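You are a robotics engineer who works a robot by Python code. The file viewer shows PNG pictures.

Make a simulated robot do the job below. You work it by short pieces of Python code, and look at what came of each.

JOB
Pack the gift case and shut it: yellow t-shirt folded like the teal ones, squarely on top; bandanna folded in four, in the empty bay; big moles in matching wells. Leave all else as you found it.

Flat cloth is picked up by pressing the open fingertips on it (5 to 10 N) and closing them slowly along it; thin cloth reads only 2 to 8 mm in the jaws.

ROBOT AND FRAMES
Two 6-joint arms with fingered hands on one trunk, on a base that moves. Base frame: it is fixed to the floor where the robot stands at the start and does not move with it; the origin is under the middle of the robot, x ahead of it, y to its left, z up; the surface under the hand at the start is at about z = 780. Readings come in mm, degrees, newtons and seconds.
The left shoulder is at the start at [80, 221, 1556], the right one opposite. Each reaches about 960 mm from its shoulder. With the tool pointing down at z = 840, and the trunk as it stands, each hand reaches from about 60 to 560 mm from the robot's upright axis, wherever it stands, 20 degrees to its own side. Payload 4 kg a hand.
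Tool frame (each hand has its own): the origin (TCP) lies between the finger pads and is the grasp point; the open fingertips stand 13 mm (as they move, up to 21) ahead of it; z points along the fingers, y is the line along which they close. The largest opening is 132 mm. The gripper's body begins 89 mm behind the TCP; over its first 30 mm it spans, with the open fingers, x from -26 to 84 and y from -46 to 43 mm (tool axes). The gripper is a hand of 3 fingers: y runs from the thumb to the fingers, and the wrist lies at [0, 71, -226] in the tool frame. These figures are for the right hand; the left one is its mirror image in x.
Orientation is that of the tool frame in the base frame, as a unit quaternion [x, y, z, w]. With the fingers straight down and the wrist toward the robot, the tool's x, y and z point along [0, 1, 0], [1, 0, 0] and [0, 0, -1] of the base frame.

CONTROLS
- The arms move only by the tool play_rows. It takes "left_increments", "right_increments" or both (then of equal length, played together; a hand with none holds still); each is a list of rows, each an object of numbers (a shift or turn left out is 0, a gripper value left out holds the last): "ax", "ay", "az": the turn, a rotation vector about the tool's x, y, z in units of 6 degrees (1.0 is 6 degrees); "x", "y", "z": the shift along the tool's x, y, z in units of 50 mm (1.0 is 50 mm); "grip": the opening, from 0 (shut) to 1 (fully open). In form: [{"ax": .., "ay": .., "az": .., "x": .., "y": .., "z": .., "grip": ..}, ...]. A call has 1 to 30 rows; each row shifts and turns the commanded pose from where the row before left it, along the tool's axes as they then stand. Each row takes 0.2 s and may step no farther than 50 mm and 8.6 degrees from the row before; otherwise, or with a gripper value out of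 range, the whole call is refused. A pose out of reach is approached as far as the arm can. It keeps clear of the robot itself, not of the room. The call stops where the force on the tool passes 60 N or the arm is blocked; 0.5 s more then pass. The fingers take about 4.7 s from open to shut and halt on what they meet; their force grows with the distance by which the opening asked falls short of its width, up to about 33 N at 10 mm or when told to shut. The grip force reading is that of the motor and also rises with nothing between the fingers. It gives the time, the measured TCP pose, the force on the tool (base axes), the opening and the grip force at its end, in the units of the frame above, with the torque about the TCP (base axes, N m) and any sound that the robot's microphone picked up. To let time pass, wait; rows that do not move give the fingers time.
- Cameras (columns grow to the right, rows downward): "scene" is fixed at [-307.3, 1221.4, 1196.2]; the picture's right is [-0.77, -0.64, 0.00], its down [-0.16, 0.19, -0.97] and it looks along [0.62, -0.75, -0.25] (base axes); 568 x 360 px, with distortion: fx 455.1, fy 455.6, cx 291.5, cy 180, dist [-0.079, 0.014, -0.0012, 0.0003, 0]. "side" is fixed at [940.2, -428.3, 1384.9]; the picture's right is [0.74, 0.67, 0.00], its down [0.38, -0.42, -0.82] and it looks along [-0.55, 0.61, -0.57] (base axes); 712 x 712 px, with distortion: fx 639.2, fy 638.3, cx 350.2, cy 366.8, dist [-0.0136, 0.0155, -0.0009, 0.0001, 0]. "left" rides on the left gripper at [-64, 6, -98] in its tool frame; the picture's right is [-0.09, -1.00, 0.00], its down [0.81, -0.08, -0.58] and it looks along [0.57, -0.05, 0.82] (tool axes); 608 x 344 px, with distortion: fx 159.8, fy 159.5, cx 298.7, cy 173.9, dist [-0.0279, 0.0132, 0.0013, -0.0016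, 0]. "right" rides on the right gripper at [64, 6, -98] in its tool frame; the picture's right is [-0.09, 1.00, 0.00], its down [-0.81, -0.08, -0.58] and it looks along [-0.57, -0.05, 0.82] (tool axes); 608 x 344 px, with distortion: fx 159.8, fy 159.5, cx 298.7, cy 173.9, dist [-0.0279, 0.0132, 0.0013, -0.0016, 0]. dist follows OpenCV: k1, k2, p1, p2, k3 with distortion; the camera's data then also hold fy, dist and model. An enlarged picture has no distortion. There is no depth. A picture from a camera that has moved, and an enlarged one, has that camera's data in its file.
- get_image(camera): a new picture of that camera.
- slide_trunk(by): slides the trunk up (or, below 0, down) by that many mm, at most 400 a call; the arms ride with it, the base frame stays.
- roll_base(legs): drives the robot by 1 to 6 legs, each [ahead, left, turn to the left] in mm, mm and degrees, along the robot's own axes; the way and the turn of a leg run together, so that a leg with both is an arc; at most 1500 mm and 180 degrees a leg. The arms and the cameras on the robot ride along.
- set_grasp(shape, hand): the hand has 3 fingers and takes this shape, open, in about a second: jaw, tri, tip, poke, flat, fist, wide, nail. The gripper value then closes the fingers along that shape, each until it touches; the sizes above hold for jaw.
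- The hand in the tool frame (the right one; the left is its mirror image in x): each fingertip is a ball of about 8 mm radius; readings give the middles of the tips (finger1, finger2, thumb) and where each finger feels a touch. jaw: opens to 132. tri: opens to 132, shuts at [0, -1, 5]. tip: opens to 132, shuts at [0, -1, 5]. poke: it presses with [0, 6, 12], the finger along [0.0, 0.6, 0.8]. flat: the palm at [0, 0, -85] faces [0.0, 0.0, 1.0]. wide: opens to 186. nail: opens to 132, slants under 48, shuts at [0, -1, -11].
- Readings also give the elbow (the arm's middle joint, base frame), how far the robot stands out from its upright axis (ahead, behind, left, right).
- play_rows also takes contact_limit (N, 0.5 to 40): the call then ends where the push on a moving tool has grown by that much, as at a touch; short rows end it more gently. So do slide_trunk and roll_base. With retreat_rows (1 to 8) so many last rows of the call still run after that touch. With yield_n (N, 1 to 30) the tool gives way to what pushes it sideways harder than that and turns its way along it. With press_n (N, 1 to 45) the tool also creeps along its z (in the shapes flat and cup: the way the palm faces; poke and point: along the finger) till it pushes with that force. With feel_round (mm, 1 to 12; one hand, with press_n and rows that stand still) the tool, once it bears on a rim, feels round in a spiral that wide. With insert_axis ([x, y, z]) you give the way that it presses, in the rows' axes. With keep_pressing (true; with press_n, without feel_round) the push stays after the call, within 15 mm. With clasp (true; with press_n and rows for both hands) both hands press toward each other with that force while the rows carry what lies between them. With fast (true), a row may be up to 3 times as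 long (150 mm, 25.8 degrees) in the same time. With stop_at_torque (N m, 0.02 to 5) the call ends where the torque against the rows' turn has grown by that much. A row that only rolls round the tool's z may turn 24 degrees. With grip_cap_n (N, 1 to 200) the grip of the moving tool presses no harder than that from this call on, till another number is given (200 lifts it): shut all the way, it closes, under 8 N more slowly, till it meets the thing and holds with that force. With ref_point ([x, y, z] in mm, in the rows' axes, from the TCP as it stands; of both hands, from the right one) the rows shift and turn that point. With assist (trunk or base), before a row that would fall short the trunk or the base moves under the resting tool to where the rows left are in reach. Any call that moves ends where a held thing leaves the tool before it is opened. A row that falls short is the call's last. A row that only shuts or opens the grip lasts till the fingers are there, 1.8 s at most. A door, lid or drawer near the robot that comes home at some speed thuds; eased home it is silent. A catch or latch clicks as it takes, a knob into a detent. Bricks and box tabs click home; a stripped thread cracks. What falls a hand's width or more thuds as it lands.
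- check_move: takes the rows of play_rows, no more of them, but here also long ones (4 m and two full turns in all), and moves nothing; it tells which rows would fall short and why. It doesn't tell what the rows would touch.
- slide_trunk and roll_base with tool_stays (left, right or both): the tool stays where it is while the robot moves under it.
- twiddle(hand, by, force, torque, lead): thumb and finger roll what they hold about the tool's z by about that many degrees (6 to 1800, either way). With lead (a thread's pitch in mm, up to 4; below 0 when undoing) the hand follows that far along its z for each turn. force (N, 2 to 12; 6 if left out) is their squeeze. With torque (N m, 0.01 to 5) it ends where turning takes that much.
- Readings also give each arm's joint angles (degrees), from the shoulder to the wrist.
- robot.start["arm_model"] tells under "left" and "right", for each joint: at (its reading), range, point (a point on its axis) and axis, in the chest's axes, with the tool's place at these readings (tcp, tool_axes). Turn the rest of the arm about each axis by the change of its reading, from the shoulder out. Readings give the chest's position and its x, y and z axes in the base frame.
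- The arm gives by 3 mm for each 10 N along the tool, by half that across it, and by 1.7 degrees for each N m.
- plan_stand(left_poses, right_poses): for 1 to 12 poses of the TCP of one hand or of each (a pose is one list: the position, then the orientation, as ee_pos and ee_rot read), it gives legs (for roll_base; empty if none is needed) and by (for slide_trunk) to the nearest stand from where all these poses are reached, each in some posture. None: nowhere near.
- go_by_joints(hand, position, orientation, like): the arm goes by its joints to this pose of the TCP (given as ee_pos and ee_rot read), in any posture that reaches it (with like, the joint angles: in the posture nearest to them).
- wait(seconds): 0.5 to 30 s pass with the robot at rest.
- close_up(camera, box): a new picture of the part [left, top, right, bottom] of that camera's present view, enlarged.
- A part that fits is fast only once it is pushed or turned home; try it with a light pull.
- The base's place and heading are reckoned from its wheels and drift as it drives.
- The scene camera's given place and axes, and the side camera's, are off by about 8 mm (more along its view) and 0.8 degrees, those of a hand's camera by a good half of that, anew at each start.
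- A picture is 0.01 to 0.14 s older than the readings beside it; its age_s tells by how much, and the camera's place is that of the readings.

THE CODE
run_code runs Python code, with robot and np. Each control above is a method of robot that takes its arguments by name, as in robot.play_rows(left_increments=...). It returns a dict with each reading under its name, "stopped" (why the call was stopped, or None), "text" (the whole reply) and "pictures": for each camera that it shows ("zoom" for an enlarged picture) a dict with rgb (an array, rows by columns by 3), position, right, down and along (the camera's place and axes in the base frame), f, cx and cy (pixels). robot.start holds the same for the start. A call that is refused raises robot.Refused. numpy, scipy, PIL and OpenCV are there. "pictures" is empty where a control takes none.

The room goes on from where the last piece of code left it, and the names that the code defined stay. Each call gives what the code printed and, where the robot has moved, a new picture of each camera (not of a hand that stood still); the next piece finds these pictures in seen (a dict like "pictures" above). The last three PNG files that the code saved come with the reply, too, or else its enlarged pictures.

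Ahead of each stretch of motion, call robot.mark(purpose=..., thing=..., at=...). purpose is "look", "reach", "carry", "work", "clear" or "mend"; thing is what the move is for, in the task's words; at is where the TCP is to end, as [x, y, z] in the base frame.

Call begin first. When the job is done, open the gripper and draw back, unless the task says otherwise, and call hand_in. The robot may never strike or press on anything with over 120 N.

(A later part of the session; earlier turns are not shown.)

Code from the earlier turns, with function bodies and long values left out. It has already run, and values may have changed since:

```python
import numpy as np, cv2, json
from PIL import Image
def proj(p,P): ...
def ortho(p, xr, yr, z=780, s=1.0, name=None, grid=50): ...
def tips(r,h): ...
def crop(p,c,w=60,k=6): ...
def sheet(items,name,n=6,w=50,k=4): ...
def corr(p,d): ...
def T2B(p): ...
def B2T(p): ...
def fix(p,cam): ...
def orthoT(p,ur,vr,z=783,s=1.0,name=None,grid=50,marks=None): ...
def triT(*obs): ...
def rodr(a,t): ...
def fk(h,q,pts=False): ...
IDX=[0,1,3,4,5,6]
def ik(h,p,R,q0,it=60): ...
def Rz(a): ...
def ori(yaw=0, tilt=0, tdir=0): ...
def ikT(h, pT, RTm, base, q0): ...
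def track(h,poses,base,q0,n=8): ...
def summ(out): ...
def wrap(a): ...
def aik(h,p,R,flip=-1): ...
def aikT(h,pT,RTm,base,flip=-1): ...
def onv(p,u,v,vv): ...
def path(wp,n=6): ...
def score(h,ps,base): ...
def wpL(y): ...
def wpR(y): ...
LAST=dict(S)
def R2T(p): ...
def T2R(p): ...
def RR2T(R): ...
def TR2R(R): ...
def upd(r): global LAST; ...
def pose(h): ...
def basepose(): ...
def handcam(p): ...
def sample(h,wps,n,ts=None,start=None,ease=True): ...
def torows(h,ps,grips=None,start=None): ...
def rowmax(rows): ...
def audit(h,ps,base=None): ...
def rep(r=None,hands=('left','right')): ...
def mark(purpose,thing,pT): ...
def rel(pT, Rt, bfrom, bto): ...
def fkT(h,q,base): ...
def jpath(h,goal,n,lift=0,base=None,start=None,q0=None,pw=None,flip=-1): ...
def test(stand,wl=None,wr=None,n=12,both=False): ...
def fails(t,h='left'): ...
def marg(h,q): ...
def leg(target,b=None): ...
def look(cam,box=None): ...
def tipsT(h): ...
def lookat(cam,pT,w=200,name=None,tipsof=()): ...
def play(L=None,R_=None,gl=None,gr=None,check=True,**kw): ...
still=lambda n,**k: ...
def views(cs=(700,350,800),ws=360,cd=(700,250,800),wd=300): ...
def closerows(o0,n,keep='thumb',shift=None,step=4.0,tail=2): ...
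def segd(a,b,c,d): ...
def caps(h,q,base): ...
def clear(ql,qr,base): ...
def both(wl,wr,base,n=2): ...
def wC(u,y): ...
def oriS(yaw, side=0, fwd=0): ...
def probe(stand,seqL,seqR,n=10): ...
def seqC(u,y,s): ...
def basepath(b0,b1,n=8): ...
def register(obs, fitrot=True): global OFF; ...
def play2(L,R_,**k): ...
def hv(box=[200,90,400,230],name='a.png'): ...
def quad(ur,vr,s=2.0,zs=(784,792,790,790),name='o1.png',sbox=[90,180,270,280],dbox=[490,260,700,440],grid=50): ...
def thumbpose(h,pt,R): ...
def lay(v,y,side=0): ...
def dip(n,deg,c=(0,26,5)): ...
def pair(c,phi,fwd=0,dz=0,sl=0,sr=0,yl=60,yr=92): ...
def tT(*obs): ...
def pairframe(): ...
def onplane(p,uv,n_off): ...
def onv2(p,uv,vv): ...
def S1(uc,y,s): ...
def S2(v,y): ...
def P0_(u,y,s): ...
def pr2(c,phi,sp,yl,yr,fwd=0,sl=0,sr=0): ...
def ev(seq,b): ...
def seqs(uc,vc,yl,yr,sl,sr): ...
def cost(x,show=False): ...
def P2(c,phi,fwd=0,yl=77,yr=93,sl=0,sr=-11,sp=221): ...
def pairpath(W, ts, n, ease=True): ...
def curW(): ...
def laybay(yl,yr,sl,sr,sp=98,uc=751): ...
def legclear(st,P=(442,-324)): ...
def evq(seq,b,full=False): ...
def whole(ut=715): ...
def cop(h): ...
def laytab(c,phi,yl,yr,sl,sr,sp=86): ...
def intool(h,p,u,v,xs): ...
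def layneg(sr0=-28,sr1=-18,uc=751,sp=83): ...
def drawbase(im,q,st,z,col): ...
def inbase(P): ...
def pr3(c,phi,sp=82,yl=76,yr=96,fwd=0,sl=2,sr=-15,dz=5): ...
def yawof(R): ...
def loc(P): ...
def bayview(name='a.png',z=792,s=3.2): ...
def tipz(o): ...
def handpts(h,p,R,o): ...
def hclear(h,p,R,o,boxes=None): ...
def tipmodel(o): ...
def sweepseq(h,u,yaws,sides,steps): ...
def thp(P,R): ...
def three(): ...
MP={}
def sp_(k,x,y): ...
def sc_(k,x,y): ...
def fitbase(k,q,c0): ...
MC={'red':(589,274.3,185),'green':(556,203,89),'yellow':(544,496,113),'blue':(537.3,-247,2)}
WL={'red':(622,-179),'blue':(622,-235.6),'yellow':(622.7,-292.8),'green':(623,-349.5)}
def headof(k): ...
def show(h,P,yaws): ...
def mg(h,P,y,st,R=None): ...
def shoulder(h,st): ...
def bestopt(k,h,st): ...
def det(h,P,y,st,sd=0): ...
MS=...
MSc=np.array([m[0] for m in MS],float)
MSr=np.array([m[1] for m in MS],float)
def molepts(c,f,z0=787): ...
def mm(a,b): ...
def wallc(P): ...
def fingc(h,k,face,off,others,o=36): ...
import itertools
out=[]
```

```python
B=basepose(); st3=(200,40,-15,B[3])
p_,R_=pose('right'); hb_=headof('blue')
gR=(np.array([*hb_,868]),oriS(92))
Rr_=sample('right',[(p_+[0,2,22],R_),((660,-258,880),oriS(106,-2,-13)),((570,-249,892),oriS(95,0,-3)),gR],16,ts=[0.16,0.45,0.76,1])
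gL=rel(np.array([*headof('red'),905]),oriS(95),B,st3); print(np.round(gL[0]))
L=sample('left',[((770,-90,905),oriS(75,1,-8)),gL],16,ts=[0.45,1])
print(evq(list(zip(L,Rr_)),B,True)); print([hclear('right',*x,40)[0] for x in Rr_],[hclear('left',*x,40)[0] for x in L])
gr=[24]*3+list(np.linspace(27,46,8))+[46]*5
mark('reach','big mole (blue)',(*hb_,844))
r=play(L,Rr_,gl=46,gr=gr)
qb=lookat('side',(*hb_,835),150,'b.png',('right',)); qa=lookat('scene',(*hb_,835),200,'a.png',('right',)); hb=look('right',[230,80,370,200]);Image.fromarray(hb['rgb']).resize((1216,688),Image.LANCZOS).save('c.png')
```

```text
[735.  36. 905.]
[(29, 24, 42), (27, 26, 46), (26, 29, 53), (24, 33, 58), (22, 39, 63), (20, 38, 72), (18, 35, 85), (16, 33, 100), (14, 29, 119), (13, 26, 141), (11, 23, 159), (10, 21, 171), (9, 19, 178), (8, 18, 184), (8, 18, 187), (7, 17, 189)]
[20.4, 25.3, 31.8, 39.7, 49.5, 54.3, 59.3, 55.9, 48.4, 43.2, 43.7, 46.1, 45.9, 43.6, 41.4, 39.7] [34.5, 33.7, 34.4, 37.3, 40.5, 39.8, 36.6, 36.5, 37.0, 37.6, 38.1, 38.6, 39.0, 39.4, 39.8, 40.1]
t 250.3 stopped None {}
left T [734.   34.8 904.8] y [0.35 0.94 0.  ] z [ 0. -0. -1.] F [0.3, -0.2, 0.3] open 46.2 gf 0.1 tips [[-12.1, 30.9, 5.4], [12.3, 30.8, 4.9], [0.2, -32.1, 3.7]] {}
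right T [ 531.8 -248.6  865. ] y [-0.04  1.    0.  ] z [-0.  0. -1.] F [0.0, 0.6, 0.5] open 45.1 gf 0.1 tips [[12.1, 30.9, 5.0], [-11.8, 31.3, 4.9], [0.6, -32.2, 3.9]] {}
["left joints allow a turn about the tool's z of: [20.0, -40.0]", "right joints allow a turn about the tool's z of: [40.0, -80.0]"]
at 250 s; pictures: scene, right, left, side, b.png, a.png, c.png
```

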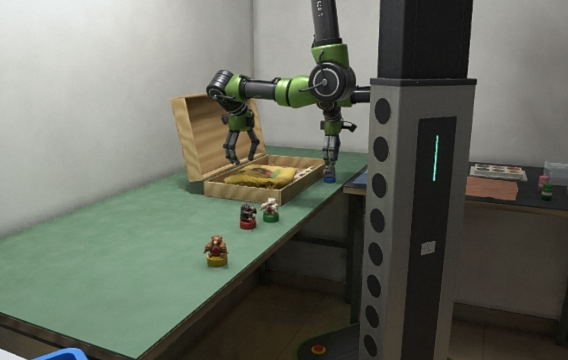

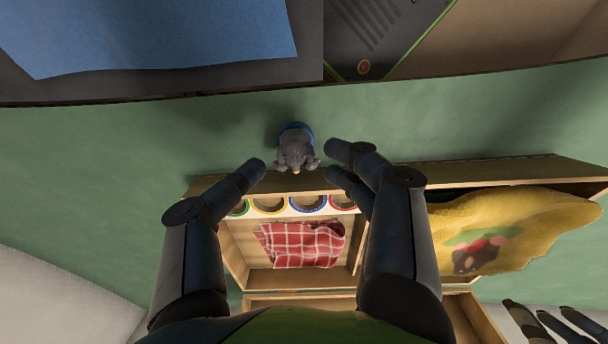

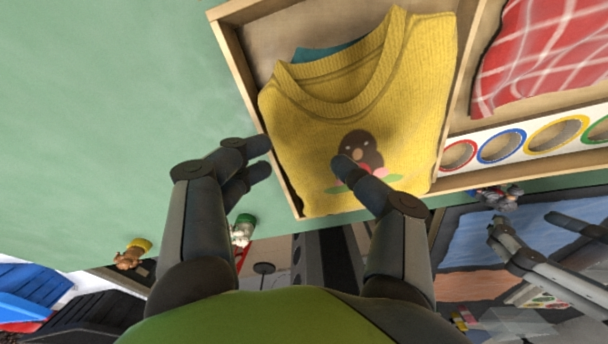

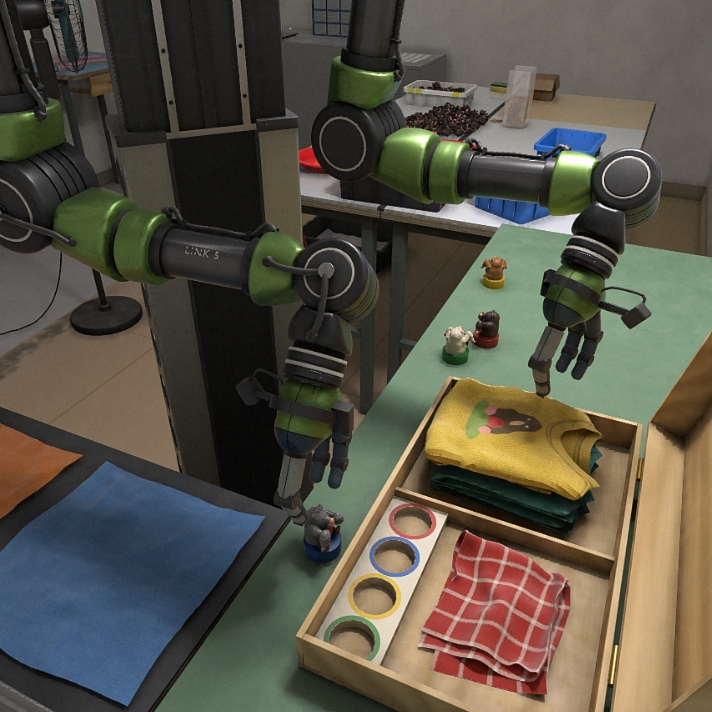

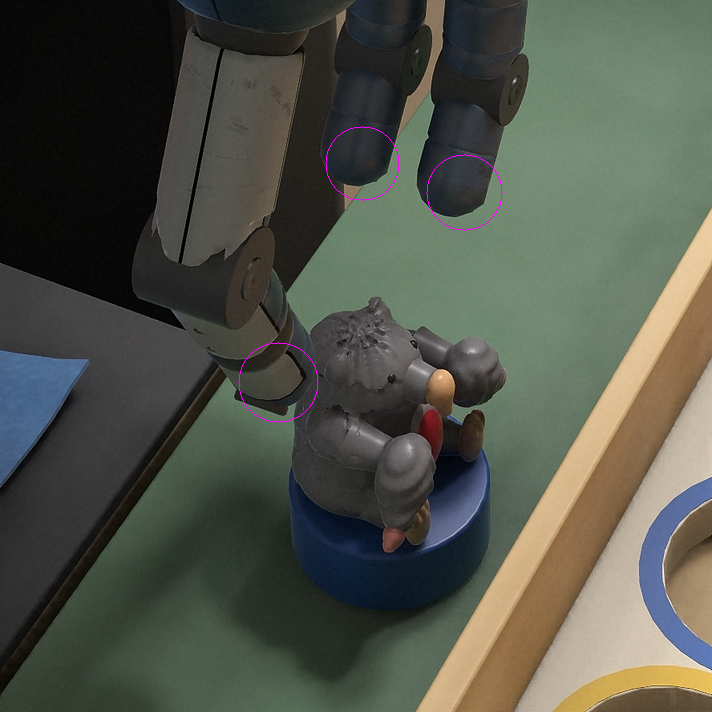

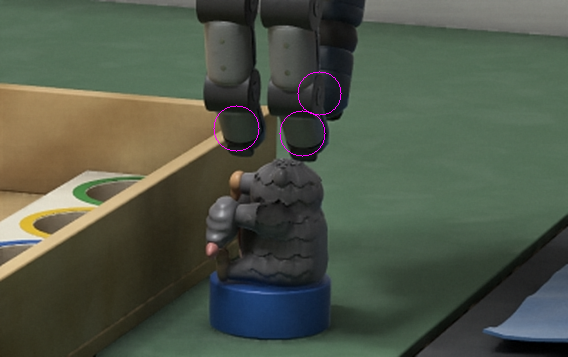

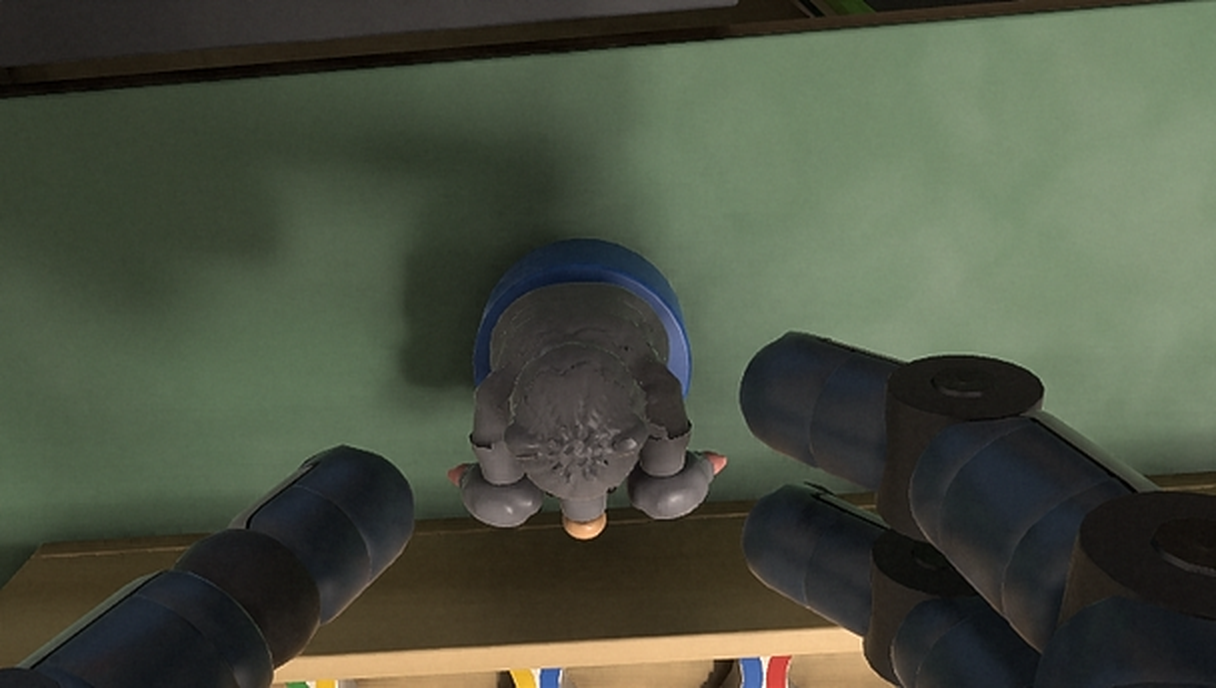

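```python
register([(qb,(464,192),(456,181)),(qb,(362,163),(357,151)),(qa,(237,128),(238,129)),(qa,(303,133),(304,134))],fitrot=False)
rep(); print(np.round(basepose(),1))
# wells from the side camera
def fitring(q,c0,k,z=799):
    hsv=cv2.cvtColor(q['rgb'],cv2.COLOR_RGB2HSV).astype(float); H,S=hsv[...,0]*2,hsv[...,1]
    o=orthoT(q,(c0[0]-40,c0[0]+40),(c0[1]-40,c0[1]+40),z=z,s=8,grid=0); return o
qs=look('side',[300,490,460,680]); hw=look('right',[215,180,375,230])
tiles=[]
for k in('red','blue','yellow','green'):
    col=[]
    for q_ in (qs,hw):
        o=fitring(q_,WL[k],k).copy()
        for r_ in(23,28): cv2.circle(o,(320,320),r_*8,(255,0,255),1)
        col.append(cv2.resize(o,(380,380),interpolation=cv2.INTER_AREA))
    tiles.append(np.vstack(col))
Image.fromarray(np.hstack(tiles)).save('a.png')
qb=lookat('side',(*hb_,835),150,'b.png',('right',))
```

```text
OFF [-12.68   0.74   0.    -0.04] res [ 1.   0.1  0.5  0.4  0.7  0.3  0.8  0.3 -0. ]
left T [732.   37.4 904.8] y [0.35 0.94 0.  ] z [ 0. -0. -1.] F [0.3, -0.2, 0.3] open 46.2 gf 0.1 tips [[-12.1, 30.9, 5.4], [12.3, 30.8, 4.9], [0.2, -32.1, 3.7]] {}
right T [ 529.8 -246.1  865. ] y [-0.04  1.    0.  ] z [-0.  0. -1.] F [0.0, 0.6, 0.5] open 45.1 gf 0.1 tips [[12.1, 30.9, 5.0], [-11.8, 31.3, 4.9], [0.6, -32.2, 3.9]] {}
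[ 276.6   -4.8  -40.4 1520.5]
at 250 s; pictures: a.png, b.png
```

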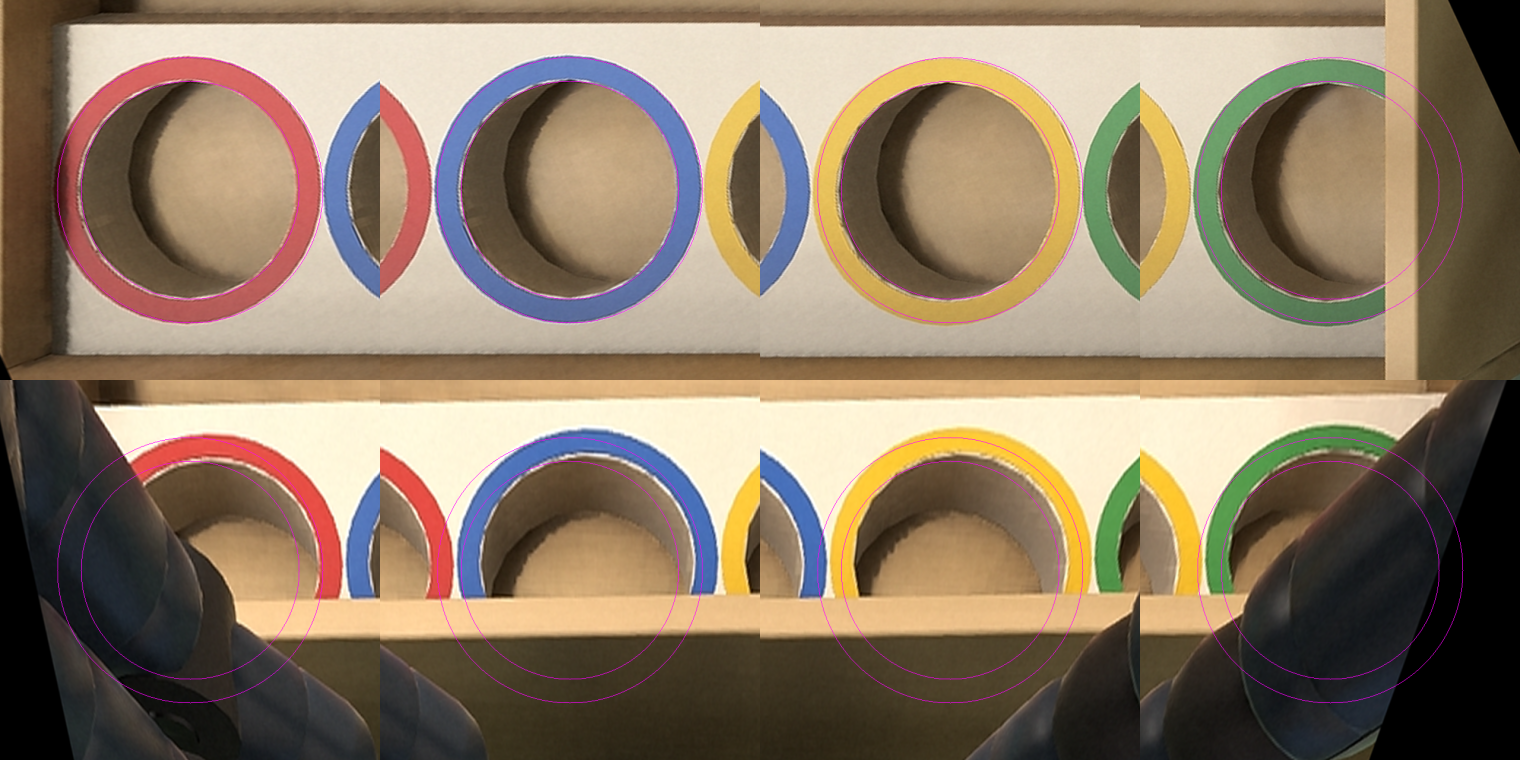

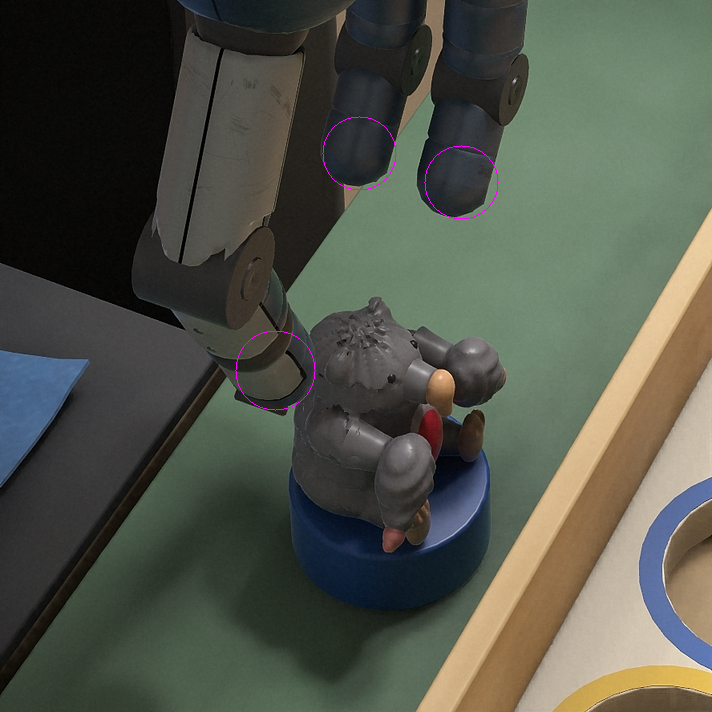

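```python
g=(np.array([531.7,-247.2,843.0]),oriS(92))
mark('reach','big mole (blue)',g[0])
Rr_=sample('right',[g],4)
r=play(None,Rr_,gr=[44,42,40,38])
rows=[dict(grip=o/132) for o in (32,26,20,14,8,0)]+still(2)
r=robot.play_rows(right_increments=rows,grip_cap_n=10); rep(r,['right']); print(np.round(tipsT('right'),1), LAST['right_moment'])
qb=lookat('side',(*hb_,825),130,'b.png',('right',)); qa=lookat('scene',(*hb_,825),180,'a.png',('right',)); hb=look('right',[230,80,370,200]);Image.fromarray(hb['rgb']).resize((1216,688),Image.LANCZOS).save('c.png')
```

```text
t 251.4 stopped None {}
right T [ 530.9 -246.8  843.2] y [-0.04  1.    0.  ] z [-0.  0. -1.] F [-0.7, 0.0, -0.2] open 37.4 gf 0.1 tips [[11.8, 27.0, 5.4], [-12.3, 27.0, 5.3], [-0.1, -27.5, 4.2]] {}
["right joints allow a turn about the tool's z of: [50.0, -80.0]"]
t 253.8 stopped None {}
right T [ 531.  -246.7  843.3] y [-0.04  1.    0.  ] z [-0.  0. -1.] F [-0.5, 0.3, 0.1] open 23.4 gf 5.4 tips [[12.7, 14.9, 4.1], [-11.9, 18.9, 4.5], [-0.1, -19.0, 1.9]] {'right_touch': [None, [-11.2, 14.2, 7.7], [-2.1, -12.5, 6.0]]}
[[ 517.7 -232.3  839.3]
 [ 542.1 -227.3  838.9]
 [ 531.8 -265.6  841.3]] [-0.05, -0.08, 0.03]
at 254 s; pictures: scene, right, side, b.png, a.png, c.png
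```

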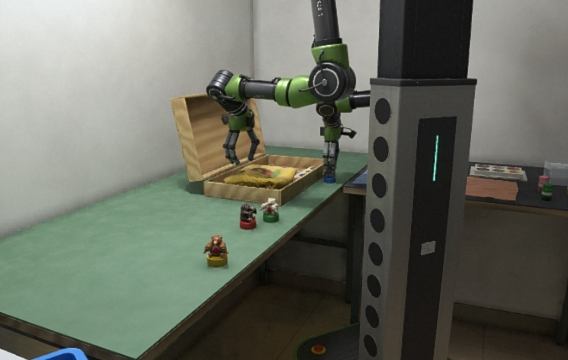

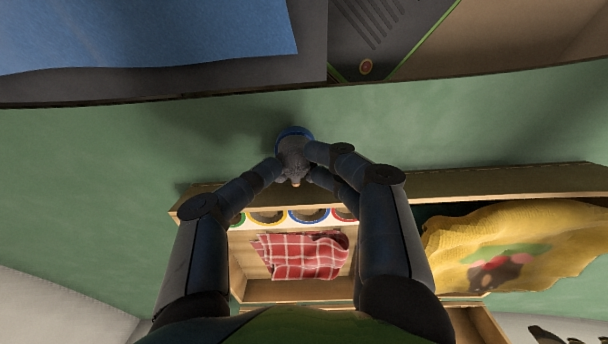

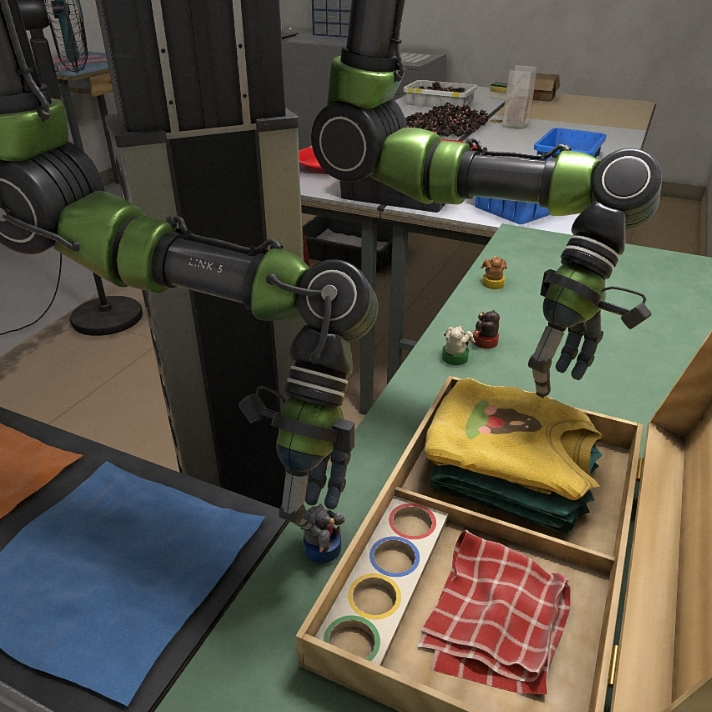

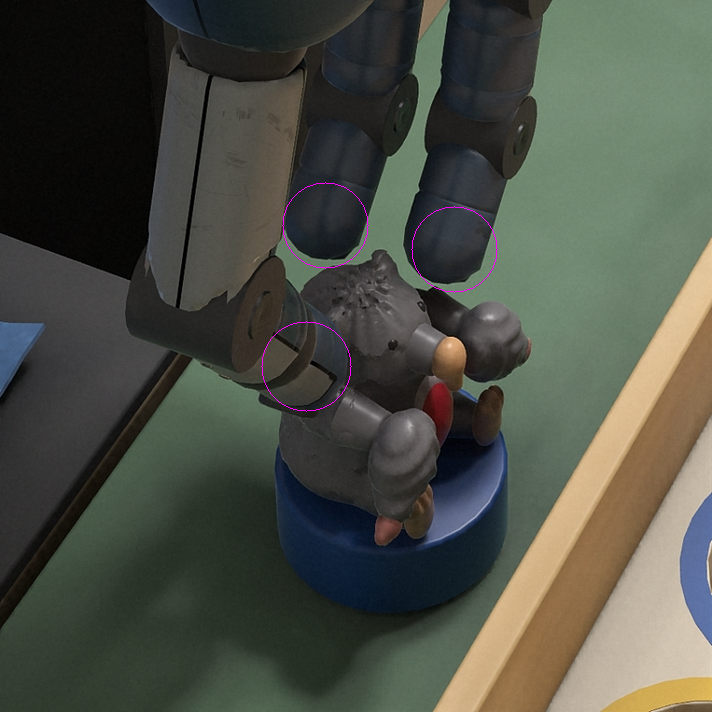

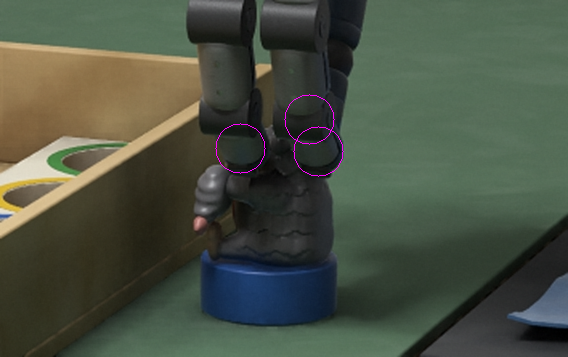

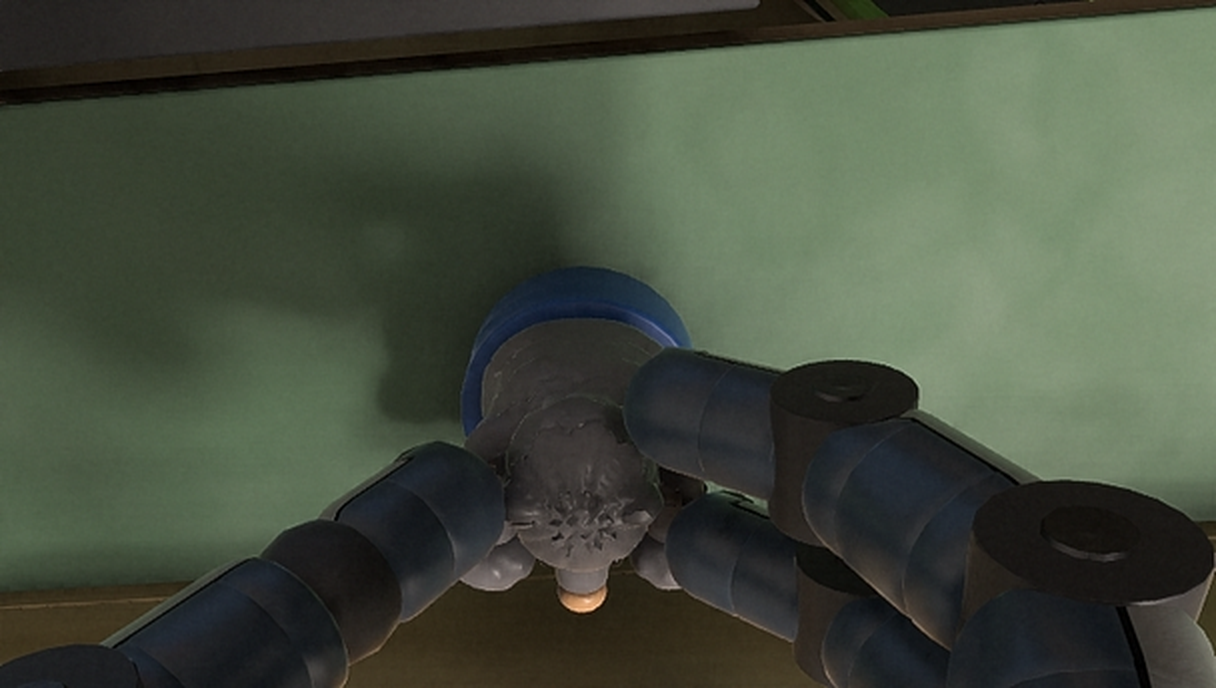

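```python
r=robot.wait(seconds=1.0); rep(r,['right']); print(np.round(tipsT('right'),1))
qb=lookat('side',(*hb_,825),130,'b.png',('right',)); hb=look('right',[230,80,370,200]);Image.fromarray(hb['rgb']).resize((1216,688),Image.LANCZOS).save('c.png')
```

```text
t 254.8 stopped None {}
right T [ 531.  -246.7  843.3] y [-0.04  1.    0.  ] z [-0.  0. -1.] F [-0.9, 0.1, 0.0] open 23.4 gf 4.8 tips [[12.7, 14.9, 4.1], [-11.9, 18.9, 4.5], [-0.1, -19.0, 1.9]] {'right_touch': [None, [-10.4, 13.9, 8.0], [-2.7, -11.8, 5.7]]}
[[ 517.7 -232.3  839.3]
 [ 542.1 -227.3  838.9]
 [ 531.8 -265.6  841.3]]
at 255 s; pictures: scene, side, b.png, c.png
```

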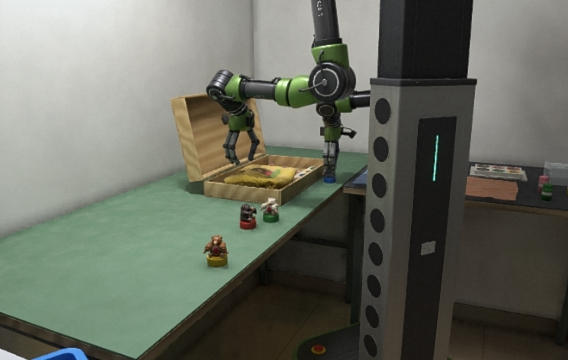

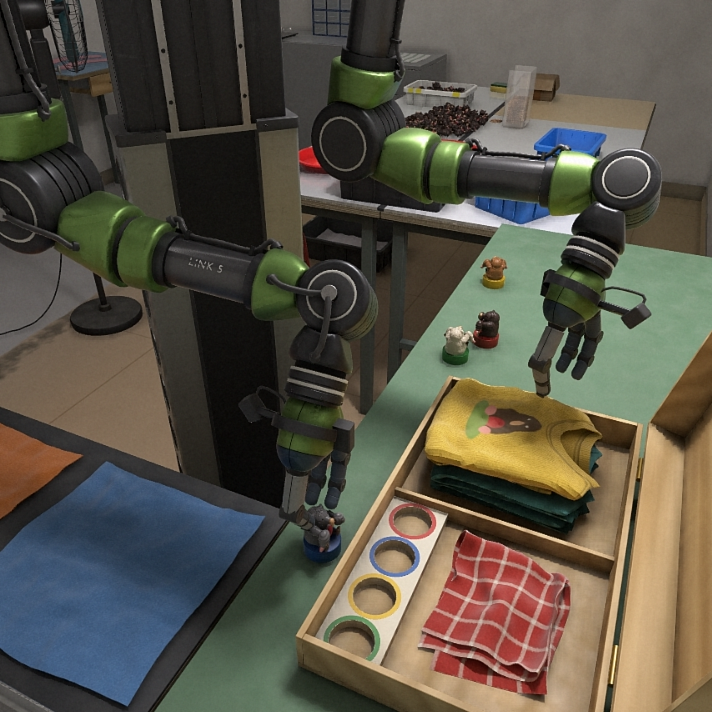

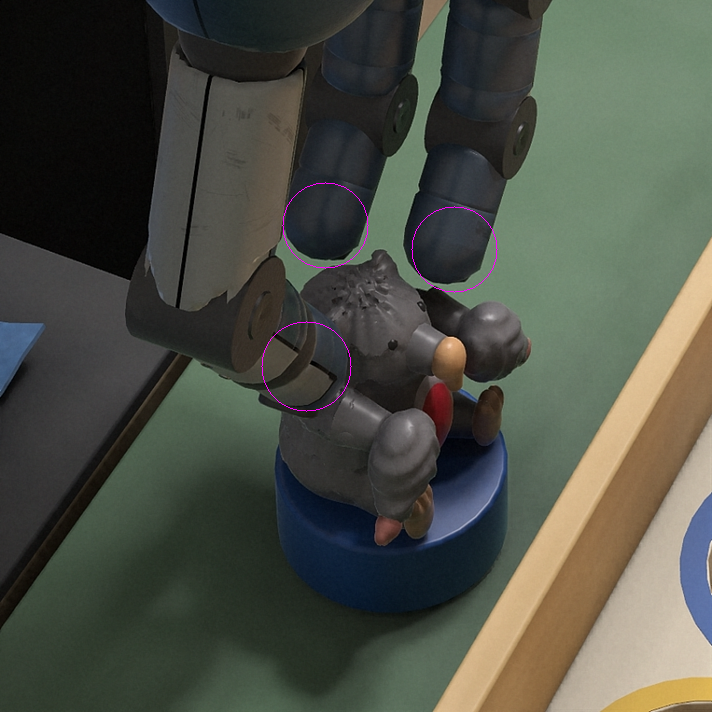

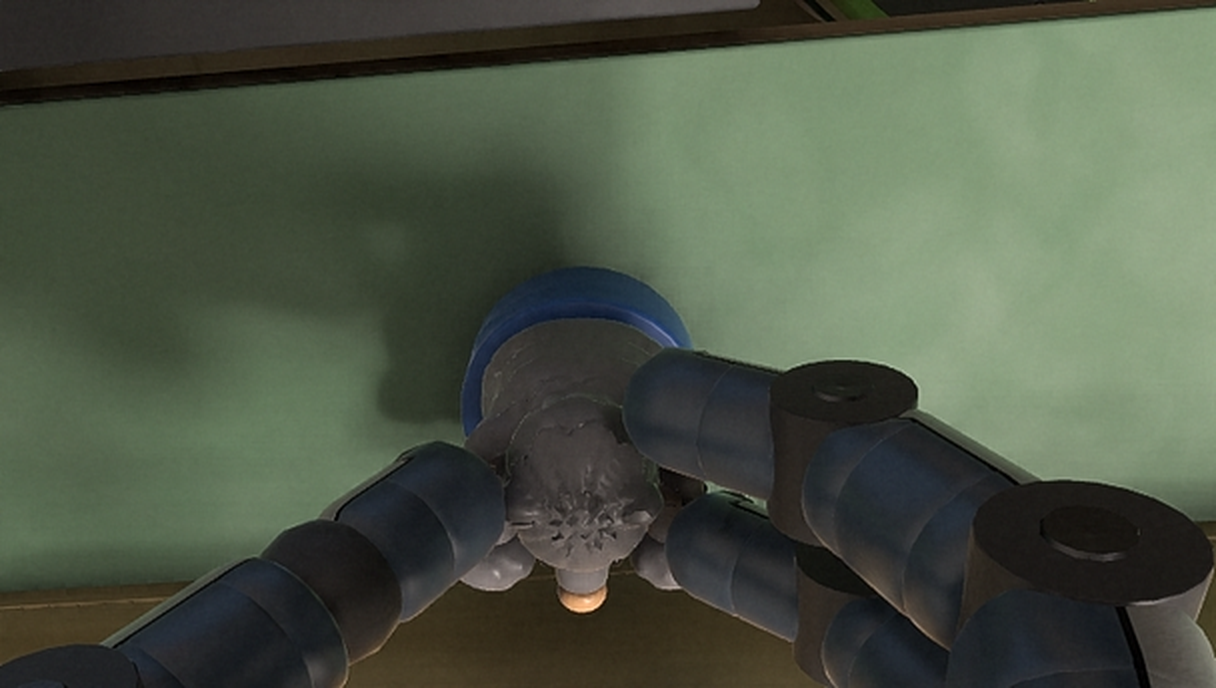

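```python
p_,R_=pose('right'); h0=hb
mark('carry','big mole (blue)',(620,-240,850))
r=play(None,[(p_+[0,0,z],R_) for z in (2,5,9,14)])
qb=lookat('side',(*hb_,830),130,'b.png',('right',)); qa=lookat('scene',(*hb_,830),180,'a.png',('right',)); hb=look('right',[230,80,370,200]);Image.fromarray(hb['rgb']).resize((1216,688),Image.LANCZOS).save('c.png')
```

```text
t 256.0 stopped stopped in row 4 (right hand): the held thing left the tool; the commanded pose is now the measured one {}
right T [ 531.4 -247.2  856.4] y [-0.04  1.    0.  ] z [-0.  0. -1.] F [-0.2, 0.3, -0.3] open 15.4 gf 0.1 tips [[12.1, 13.6, 5.1], [-12.0, 15.1, 4.6], [-0.4, -14.6, 2.7]] {}
["right joints allow a turn about the tool's z of: [40.0, -80.0]", 'stopped in row 4 (right hand): the held thing left the tool; the commanded pose is now the measured one']
at 256 s; pictures: scene, right, side, b.png, a.png, c.png
```

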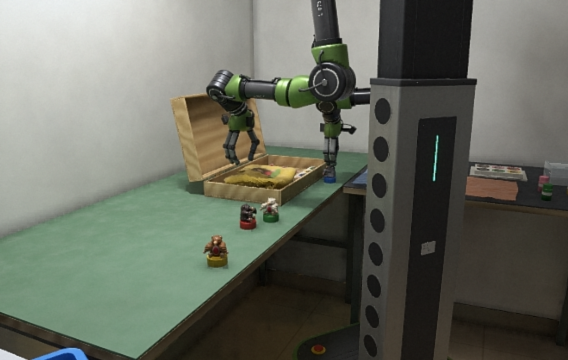

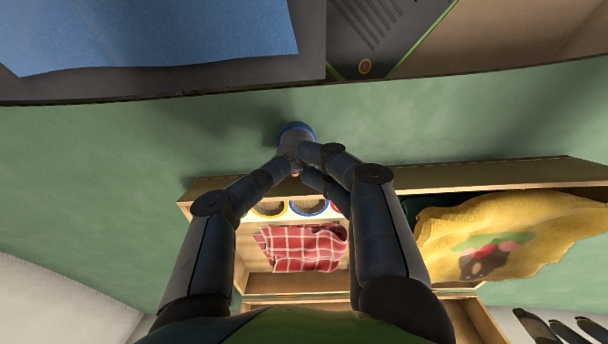

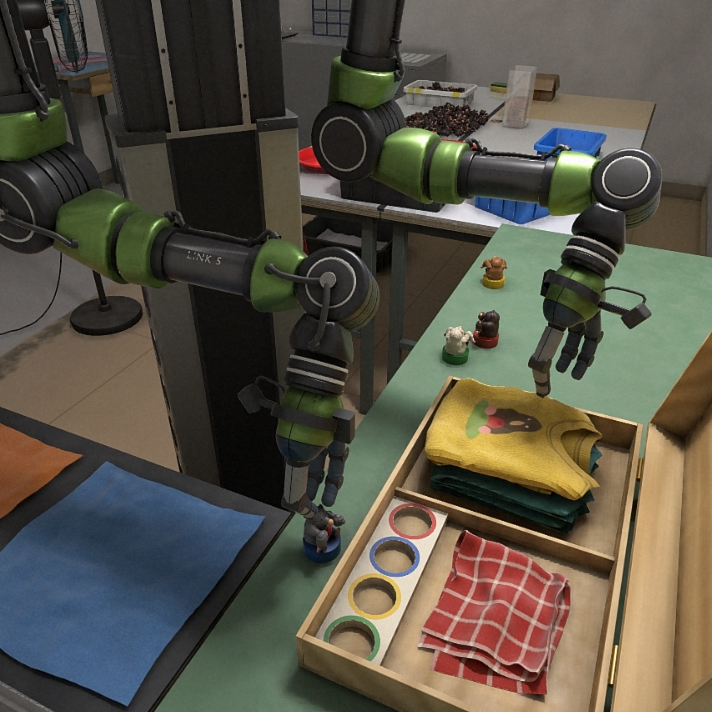

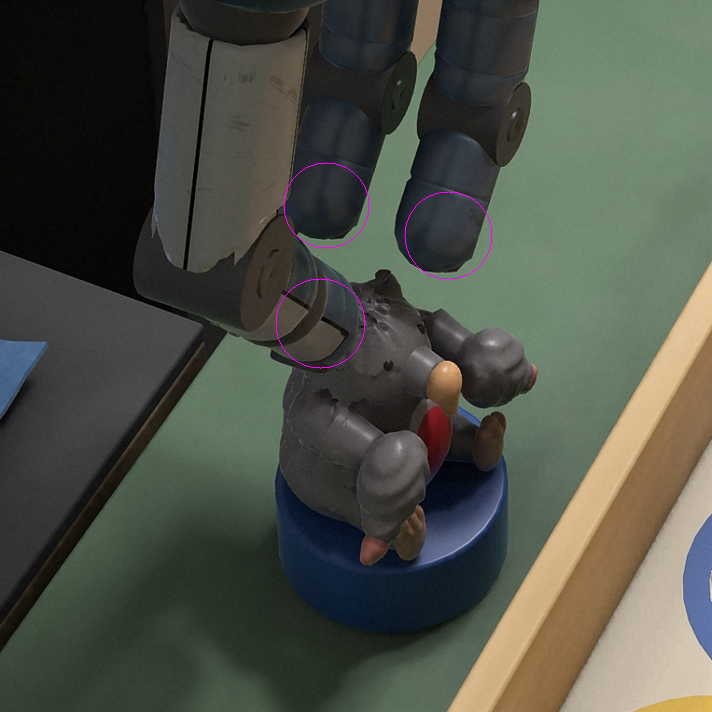

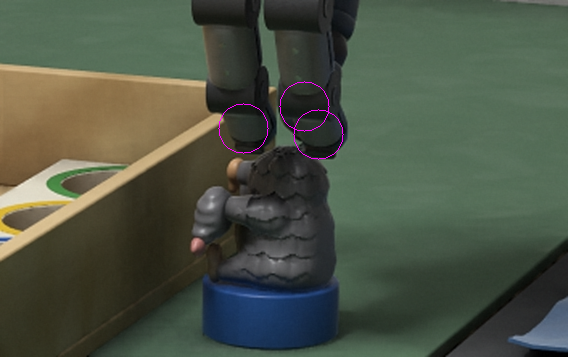

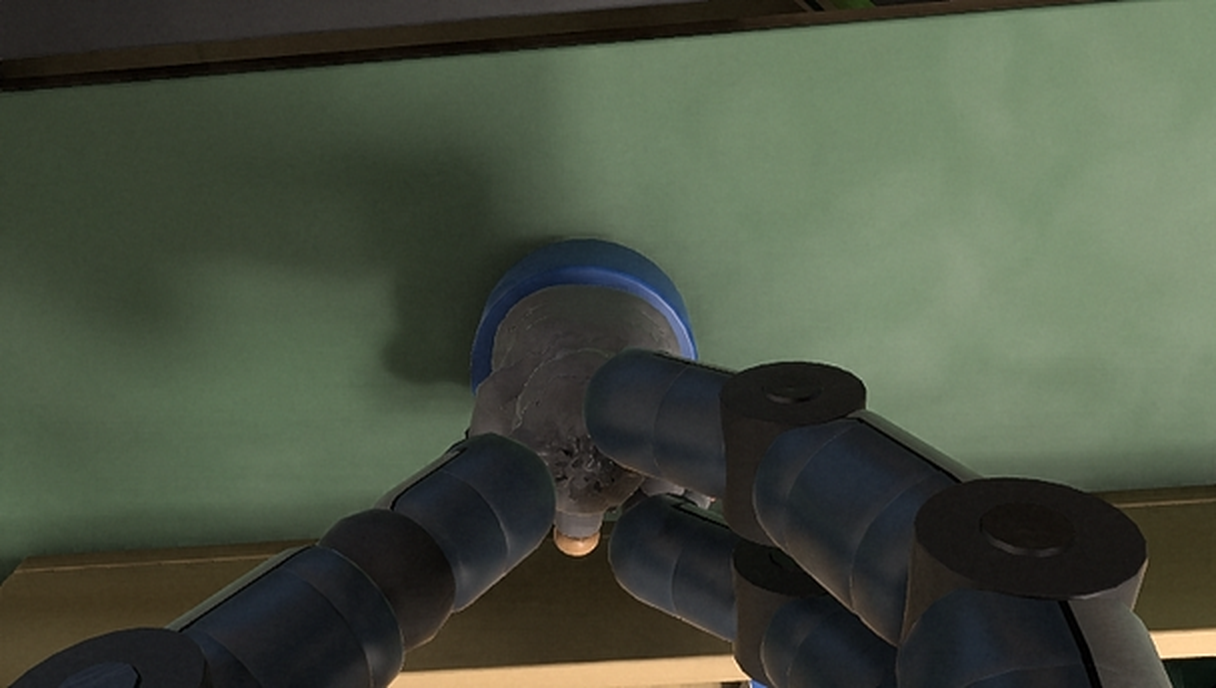

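```python
MS=[((-5,0,52),11.5),((14,0,53),3.3),((14.5,0,50),3),((-4,0,27),16),((-4,0,40),13.5)]+[((x,s_*y,z),r_) for s_ in(1,-1) for x,y,z,r_ in((-5,10.5,58,2.5),(-2,13,44,6),(6,16,45,4.5),(14,15.5,44.5,6),(14,19,40,6),(14,22.5,36,4),(14,25,32.5,2.3),(16.5,12.5,23,3.5),(16.5,12.5,28,3.5),(-4,6,25,12))]
MSc=np.array([m[0] for m in MS],float);MSr=np.array([m[1] for m in MS],float)
def ovl(q,c,f,z0=780.6,rb=21.3):
    im=q['rgb'].copy()
    for P,r_ in zip(molepts(c,f,z0),MSr):
        X=T2B(P); uv=proj(q,X)[0]; cv2.circle(im,(int(round(uv[0])),int(round(uv[1]))),int(round(r_*q['f']/((X-q['position'])@q['along']))),(0,255,255),1)
    for z in (z0,z0+18):
        uv=np.array([proj(q,T2B((c[0]+rb*np.cos(a),c[1]+rb*np.sin(a),z)))[0] for a in np.linspace(0,2*np.pi,60)]); cv2.polylines(im,[np.round(uv).astype(np.int32)],True,(255,0,255),1)
    return im
MC['blue']=(537.3,-247,-4)
row1=[];row2=[]
for k in MC:
    u,v,f=MC[k]; q1=lookat('side',(u,v,812),100); q2=lookat('scene',(u,v,812),140); MP['side',k]=q1; MP['scene',k]=q2
    row1.append(cv2.resize(ovl(q1,(u,v),f),(450,450),interpolation=cv2.INTER_AREA)); row2.append(cv2.resize(ovl(q2,(u,v),f)[:,104:464],(450,450),interpolation=cv2.INTER_CUBIC))
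Image.fromarray(np.vstack([np.hstack(row1),np.hstack(row2)])).save('a.png')
```

```text
at 256 s; pictures: a.png
```

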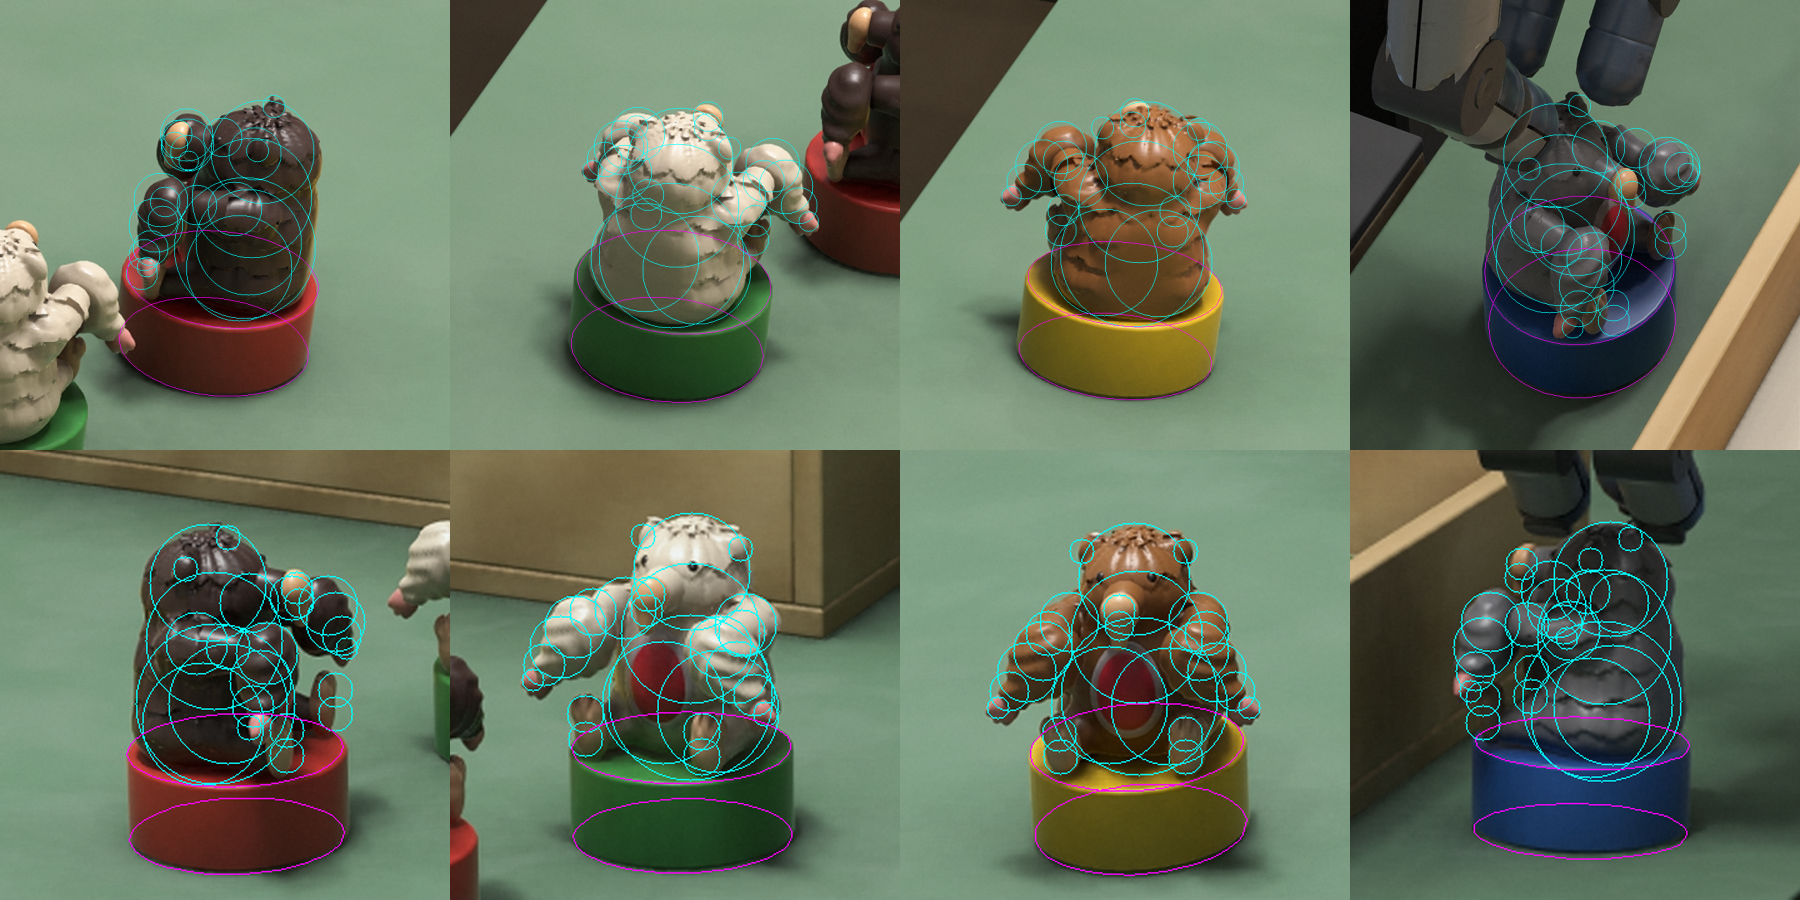

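```python
from scipy.spatial import ConvexHull
MS=[((-6.5,0,52),11.3),((13.7,0,53),3.3),((14.3,0,50),3),((-5,0,27),16),((-5.5,0,40),13.3)]+[((x,s_*y,z),r_) for s_ in(1,-1) for x,y,z,r_ in((-6,10.3,59,2.3),(-2.5,12.5,44,5.5),(6,16,45,4.5),(13.5,15.5,44.5,6),(14,19,40,6),(14,22.5,36,4),(14,25.5,32,2.3),(15,12.5,22,3.3),(15,12.5,28,3.3),(-4,5.5,25,12))]
MSc=np.array([m[0] for m in MS],float);MSr=np.array([m[1] for m in MS],float)
gi=np.arange(3000)+0.5; DIRS=np.c_[np.cos(np.pi*(1+5**.5)*gi)*np.sqrt(1-(1-2*gi/3000)**2),np.sin(np.pi*(1+5**.5)*gi)*np.sqrt(1-(1-2*gi/3000)**2),1-2*gi/3000]
def support(Dm): return np.maximum((Dm@MSc.T+MSr).max(1),21.7*np.hypot(Dm[:,0],Dm[:,1])+np.maximum(0,18*Dm[:,2]))
SUP=support(DIRS)
def hd(P):
    d_=np.atleast_2d(P)@DIRS.T-SUP; i=d_.argmax(1); return d_.max(1),DIRS[i]
def contacts(th,h,sx=0,r=7.0):
    ey=np.array([np.cos(np.radians(th)),np.sin(np.radians(th)),0]); ex=np.array([-ey[1],ey[0],0]); out=[]
    for x,sg,dz in((12,1,0),(-12,1,0),(0,-1,2)):
        ys=np.arange(45,0,-0.25); P=np.array([ex*(x+sx)+ey*sg*y+[0,0,h+dz] for y in ys]); d_,n_=hd(P); i=np.argmax(d_<r)
        out.append((round(ys[i]*sg,1),int(np.degrees(np.arcsin(n_[i][2]))),int(np.degrees(np.arctan2(n_[i]@ex,n_[i]@ey*sg)))))
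    return out
print('as tried',contacts(90,58.5,6.3))
for th in (0,180,90,45,135,25):
    for h in (50,47,44,40,35,30):
        print(th,h,contacts(th,h,-4 if th==90 else 0))
```

```text
as tried [(np.float64(12.2), 21, 46), (np.float64(21.5), 44, -12), (np.float64(-19.8), 23, 13)]
0 50 [(np.float64(25.2), 18, 0), (np.float64(25.5), 16, -2), (np.float64(-25.0), 7, 3)]
0 47 [(np.float64(26.2), 9, 1), (np.float64(26.2), 12, 0), (np.float64(-25.2), 7, 3)]
0 44 [(np.float64(26.8), 9, 1), (np.float64(26.8), 6, -1), (np.float64(-25.8), 7, 3)]
0 40 [(np.float64(27.2), 3, 0), (np.float64(27.2), 6, -1), (np.float64(-26.2), 7, 3)]
0 35 [(np.float64(27.5), 3, 0), (np.float64(27.5), 3, 0), (np.float64(-26.8), 7, 3)]
0 30 [(np.float64(27.8), 3, 0), (np.float64(27.8), 1, -2), (np.float64(-27.5), 6, 0)]
180 50 [(np.float64(21.0), 8, 36), (np.float64(21.0), 9, -41), (np.float64(-24.8), 18, 0)]
180 47 [(np.float64(21.5), 8, 36), (np.float64(21.5), 9, -41), (np.float64(-25.8), 18, 0)]
180 44 [(np.float64(22.0), 8, 36), (np.float64(22.2), 9, -41), (np.float64(-26.5), 12, 0)]
180 40 [(np.float64(22.8), 8, 36), (np.float64(23.0), 8, -28), (np.float64(-27.0), 3, 0)]
180 35 [(np.float64(23.5), 7, 28), (np.float64(23.8), 7, -23), (np.float64(-27.5), 3, 0)]
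180 30 [(np.float64(24.2), 7, 28), (np.float64(24.5), 7, -23), (np.float64(-27.8), 3, 0)]
90 50 [(np.float64(22.5), 13, 22), (np.float64(27.2), 37, -13), (np.float64(-26.0), 28, 7)]
90 47 [(np.float64(23.2), 12, 27), (np.float64(29.8), 33, -11), (np.float64(-27.5), 15, 17)]
90 44 [(np.float64(23.8), 8, 28), (np.float64(31.0), 19, -9), (np.float64(-28.2), 15, 17)]
90 40 [(np.float64(24.5), 8, 28), (np.float64(32.5), 17, -11), (np.float64(-29.2), 13, 20)]
90 35 [(np.float64(25.2), 8, 28), (np.float64(34.0), 15, -14), (np.float64(-30.5), 11, 23)]
90 30 [(np.float64(26.2), 8, 28), (np.float64(34.2), -11, -12), (np.float64(-31.5), 7, 21)]
45 50 [(np.float64(27.5), 32, 45), (np.float64(24.0), 18, -44), (np.float64(-23.0), 9, -6)]
45 47 [(np.float64(30.2), 32, 45), (np.float64(25.2), 9, -43), (np.float64(-23.5), 9, -6)]
45 44 [(np.float64(32.2), 20, 43), (np.float64(26.0), 9, -43), (np.float64(-24.0), 9, -6)]
45 40 [(np.float64(34.0), 17, 33), (np.float64(26.5), 3, -44), (np.float64(-24.8), 9, -6)]
45 35 [(np.float64(35.8), 15, 30), (np.float64(27.0), 3, -44), (np.float64(-25.5), 9, -6)]
45 30 [(np.float64(36.0), -12, 24), (np.float64(27.2), 3, -44), (np.float64(-26.5), 9, -6)]
135 50 [(np.float64(21.8), 8, 28), (np.float64(20.8), 13, -22), (np.float64(-31.0), 36, -8)]
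135 47 [(np.float64(22.2), 7, 21), (np.float64(21.5), 13, -22), (np.float64(-32.8), 29, -7)]
135 44 [(np.float64(22.8), 7, 21), (np.float64(22.2), 10, -20), (np.float64(-34.2), 24, -14)]
135 40 [(np.float64(23.2), 7, 21), (np.float64(22.8), 8, -16), (np.float64(-35.5), 9, -13)]
135 35 [(np.float64(24.0), 7, 21), (np.float64(23.8), 8, -16), (np.float64(-35.5), -4, -21)]
135 30 [(np.float64(24.5), 7, 21), (np.float64(24.5), 8, -16), (np.float64(-35.0), -6, -18)]
25 50 [(np.float64(30.0), 30, 18), (np.float64(22.5), 18, -24), (np.float64(-24.2), 9, -6)]
25 47 [(np.float64(31.8), 25, 4), (np.float64(23.2), 12, -25), (np.float64(-24.8), 9, -6)]
25 44 [(np.float64(33.0), 19, 3), (np.float64(24.0), 12, -25), (np.float64(-25.0), 7, -3)]
25 40 [(np.float64(33.5), 0, 1), (np.float64(24.5), 3, -24), (np.float64(-25.5), 7, -3)]
25 35 [(np.float64(33.0), -6, 0), (np.float64(24.8), 3, -24), (np.float64(-26.2), 7, -3)]
25 30 [(np.float64(32.5), -6, 0), (np.float64(25.2), 3, -24), (np.float64(-26.8), 7, -3)]
at 256 s; pictures: none, as the robot has not moved
```

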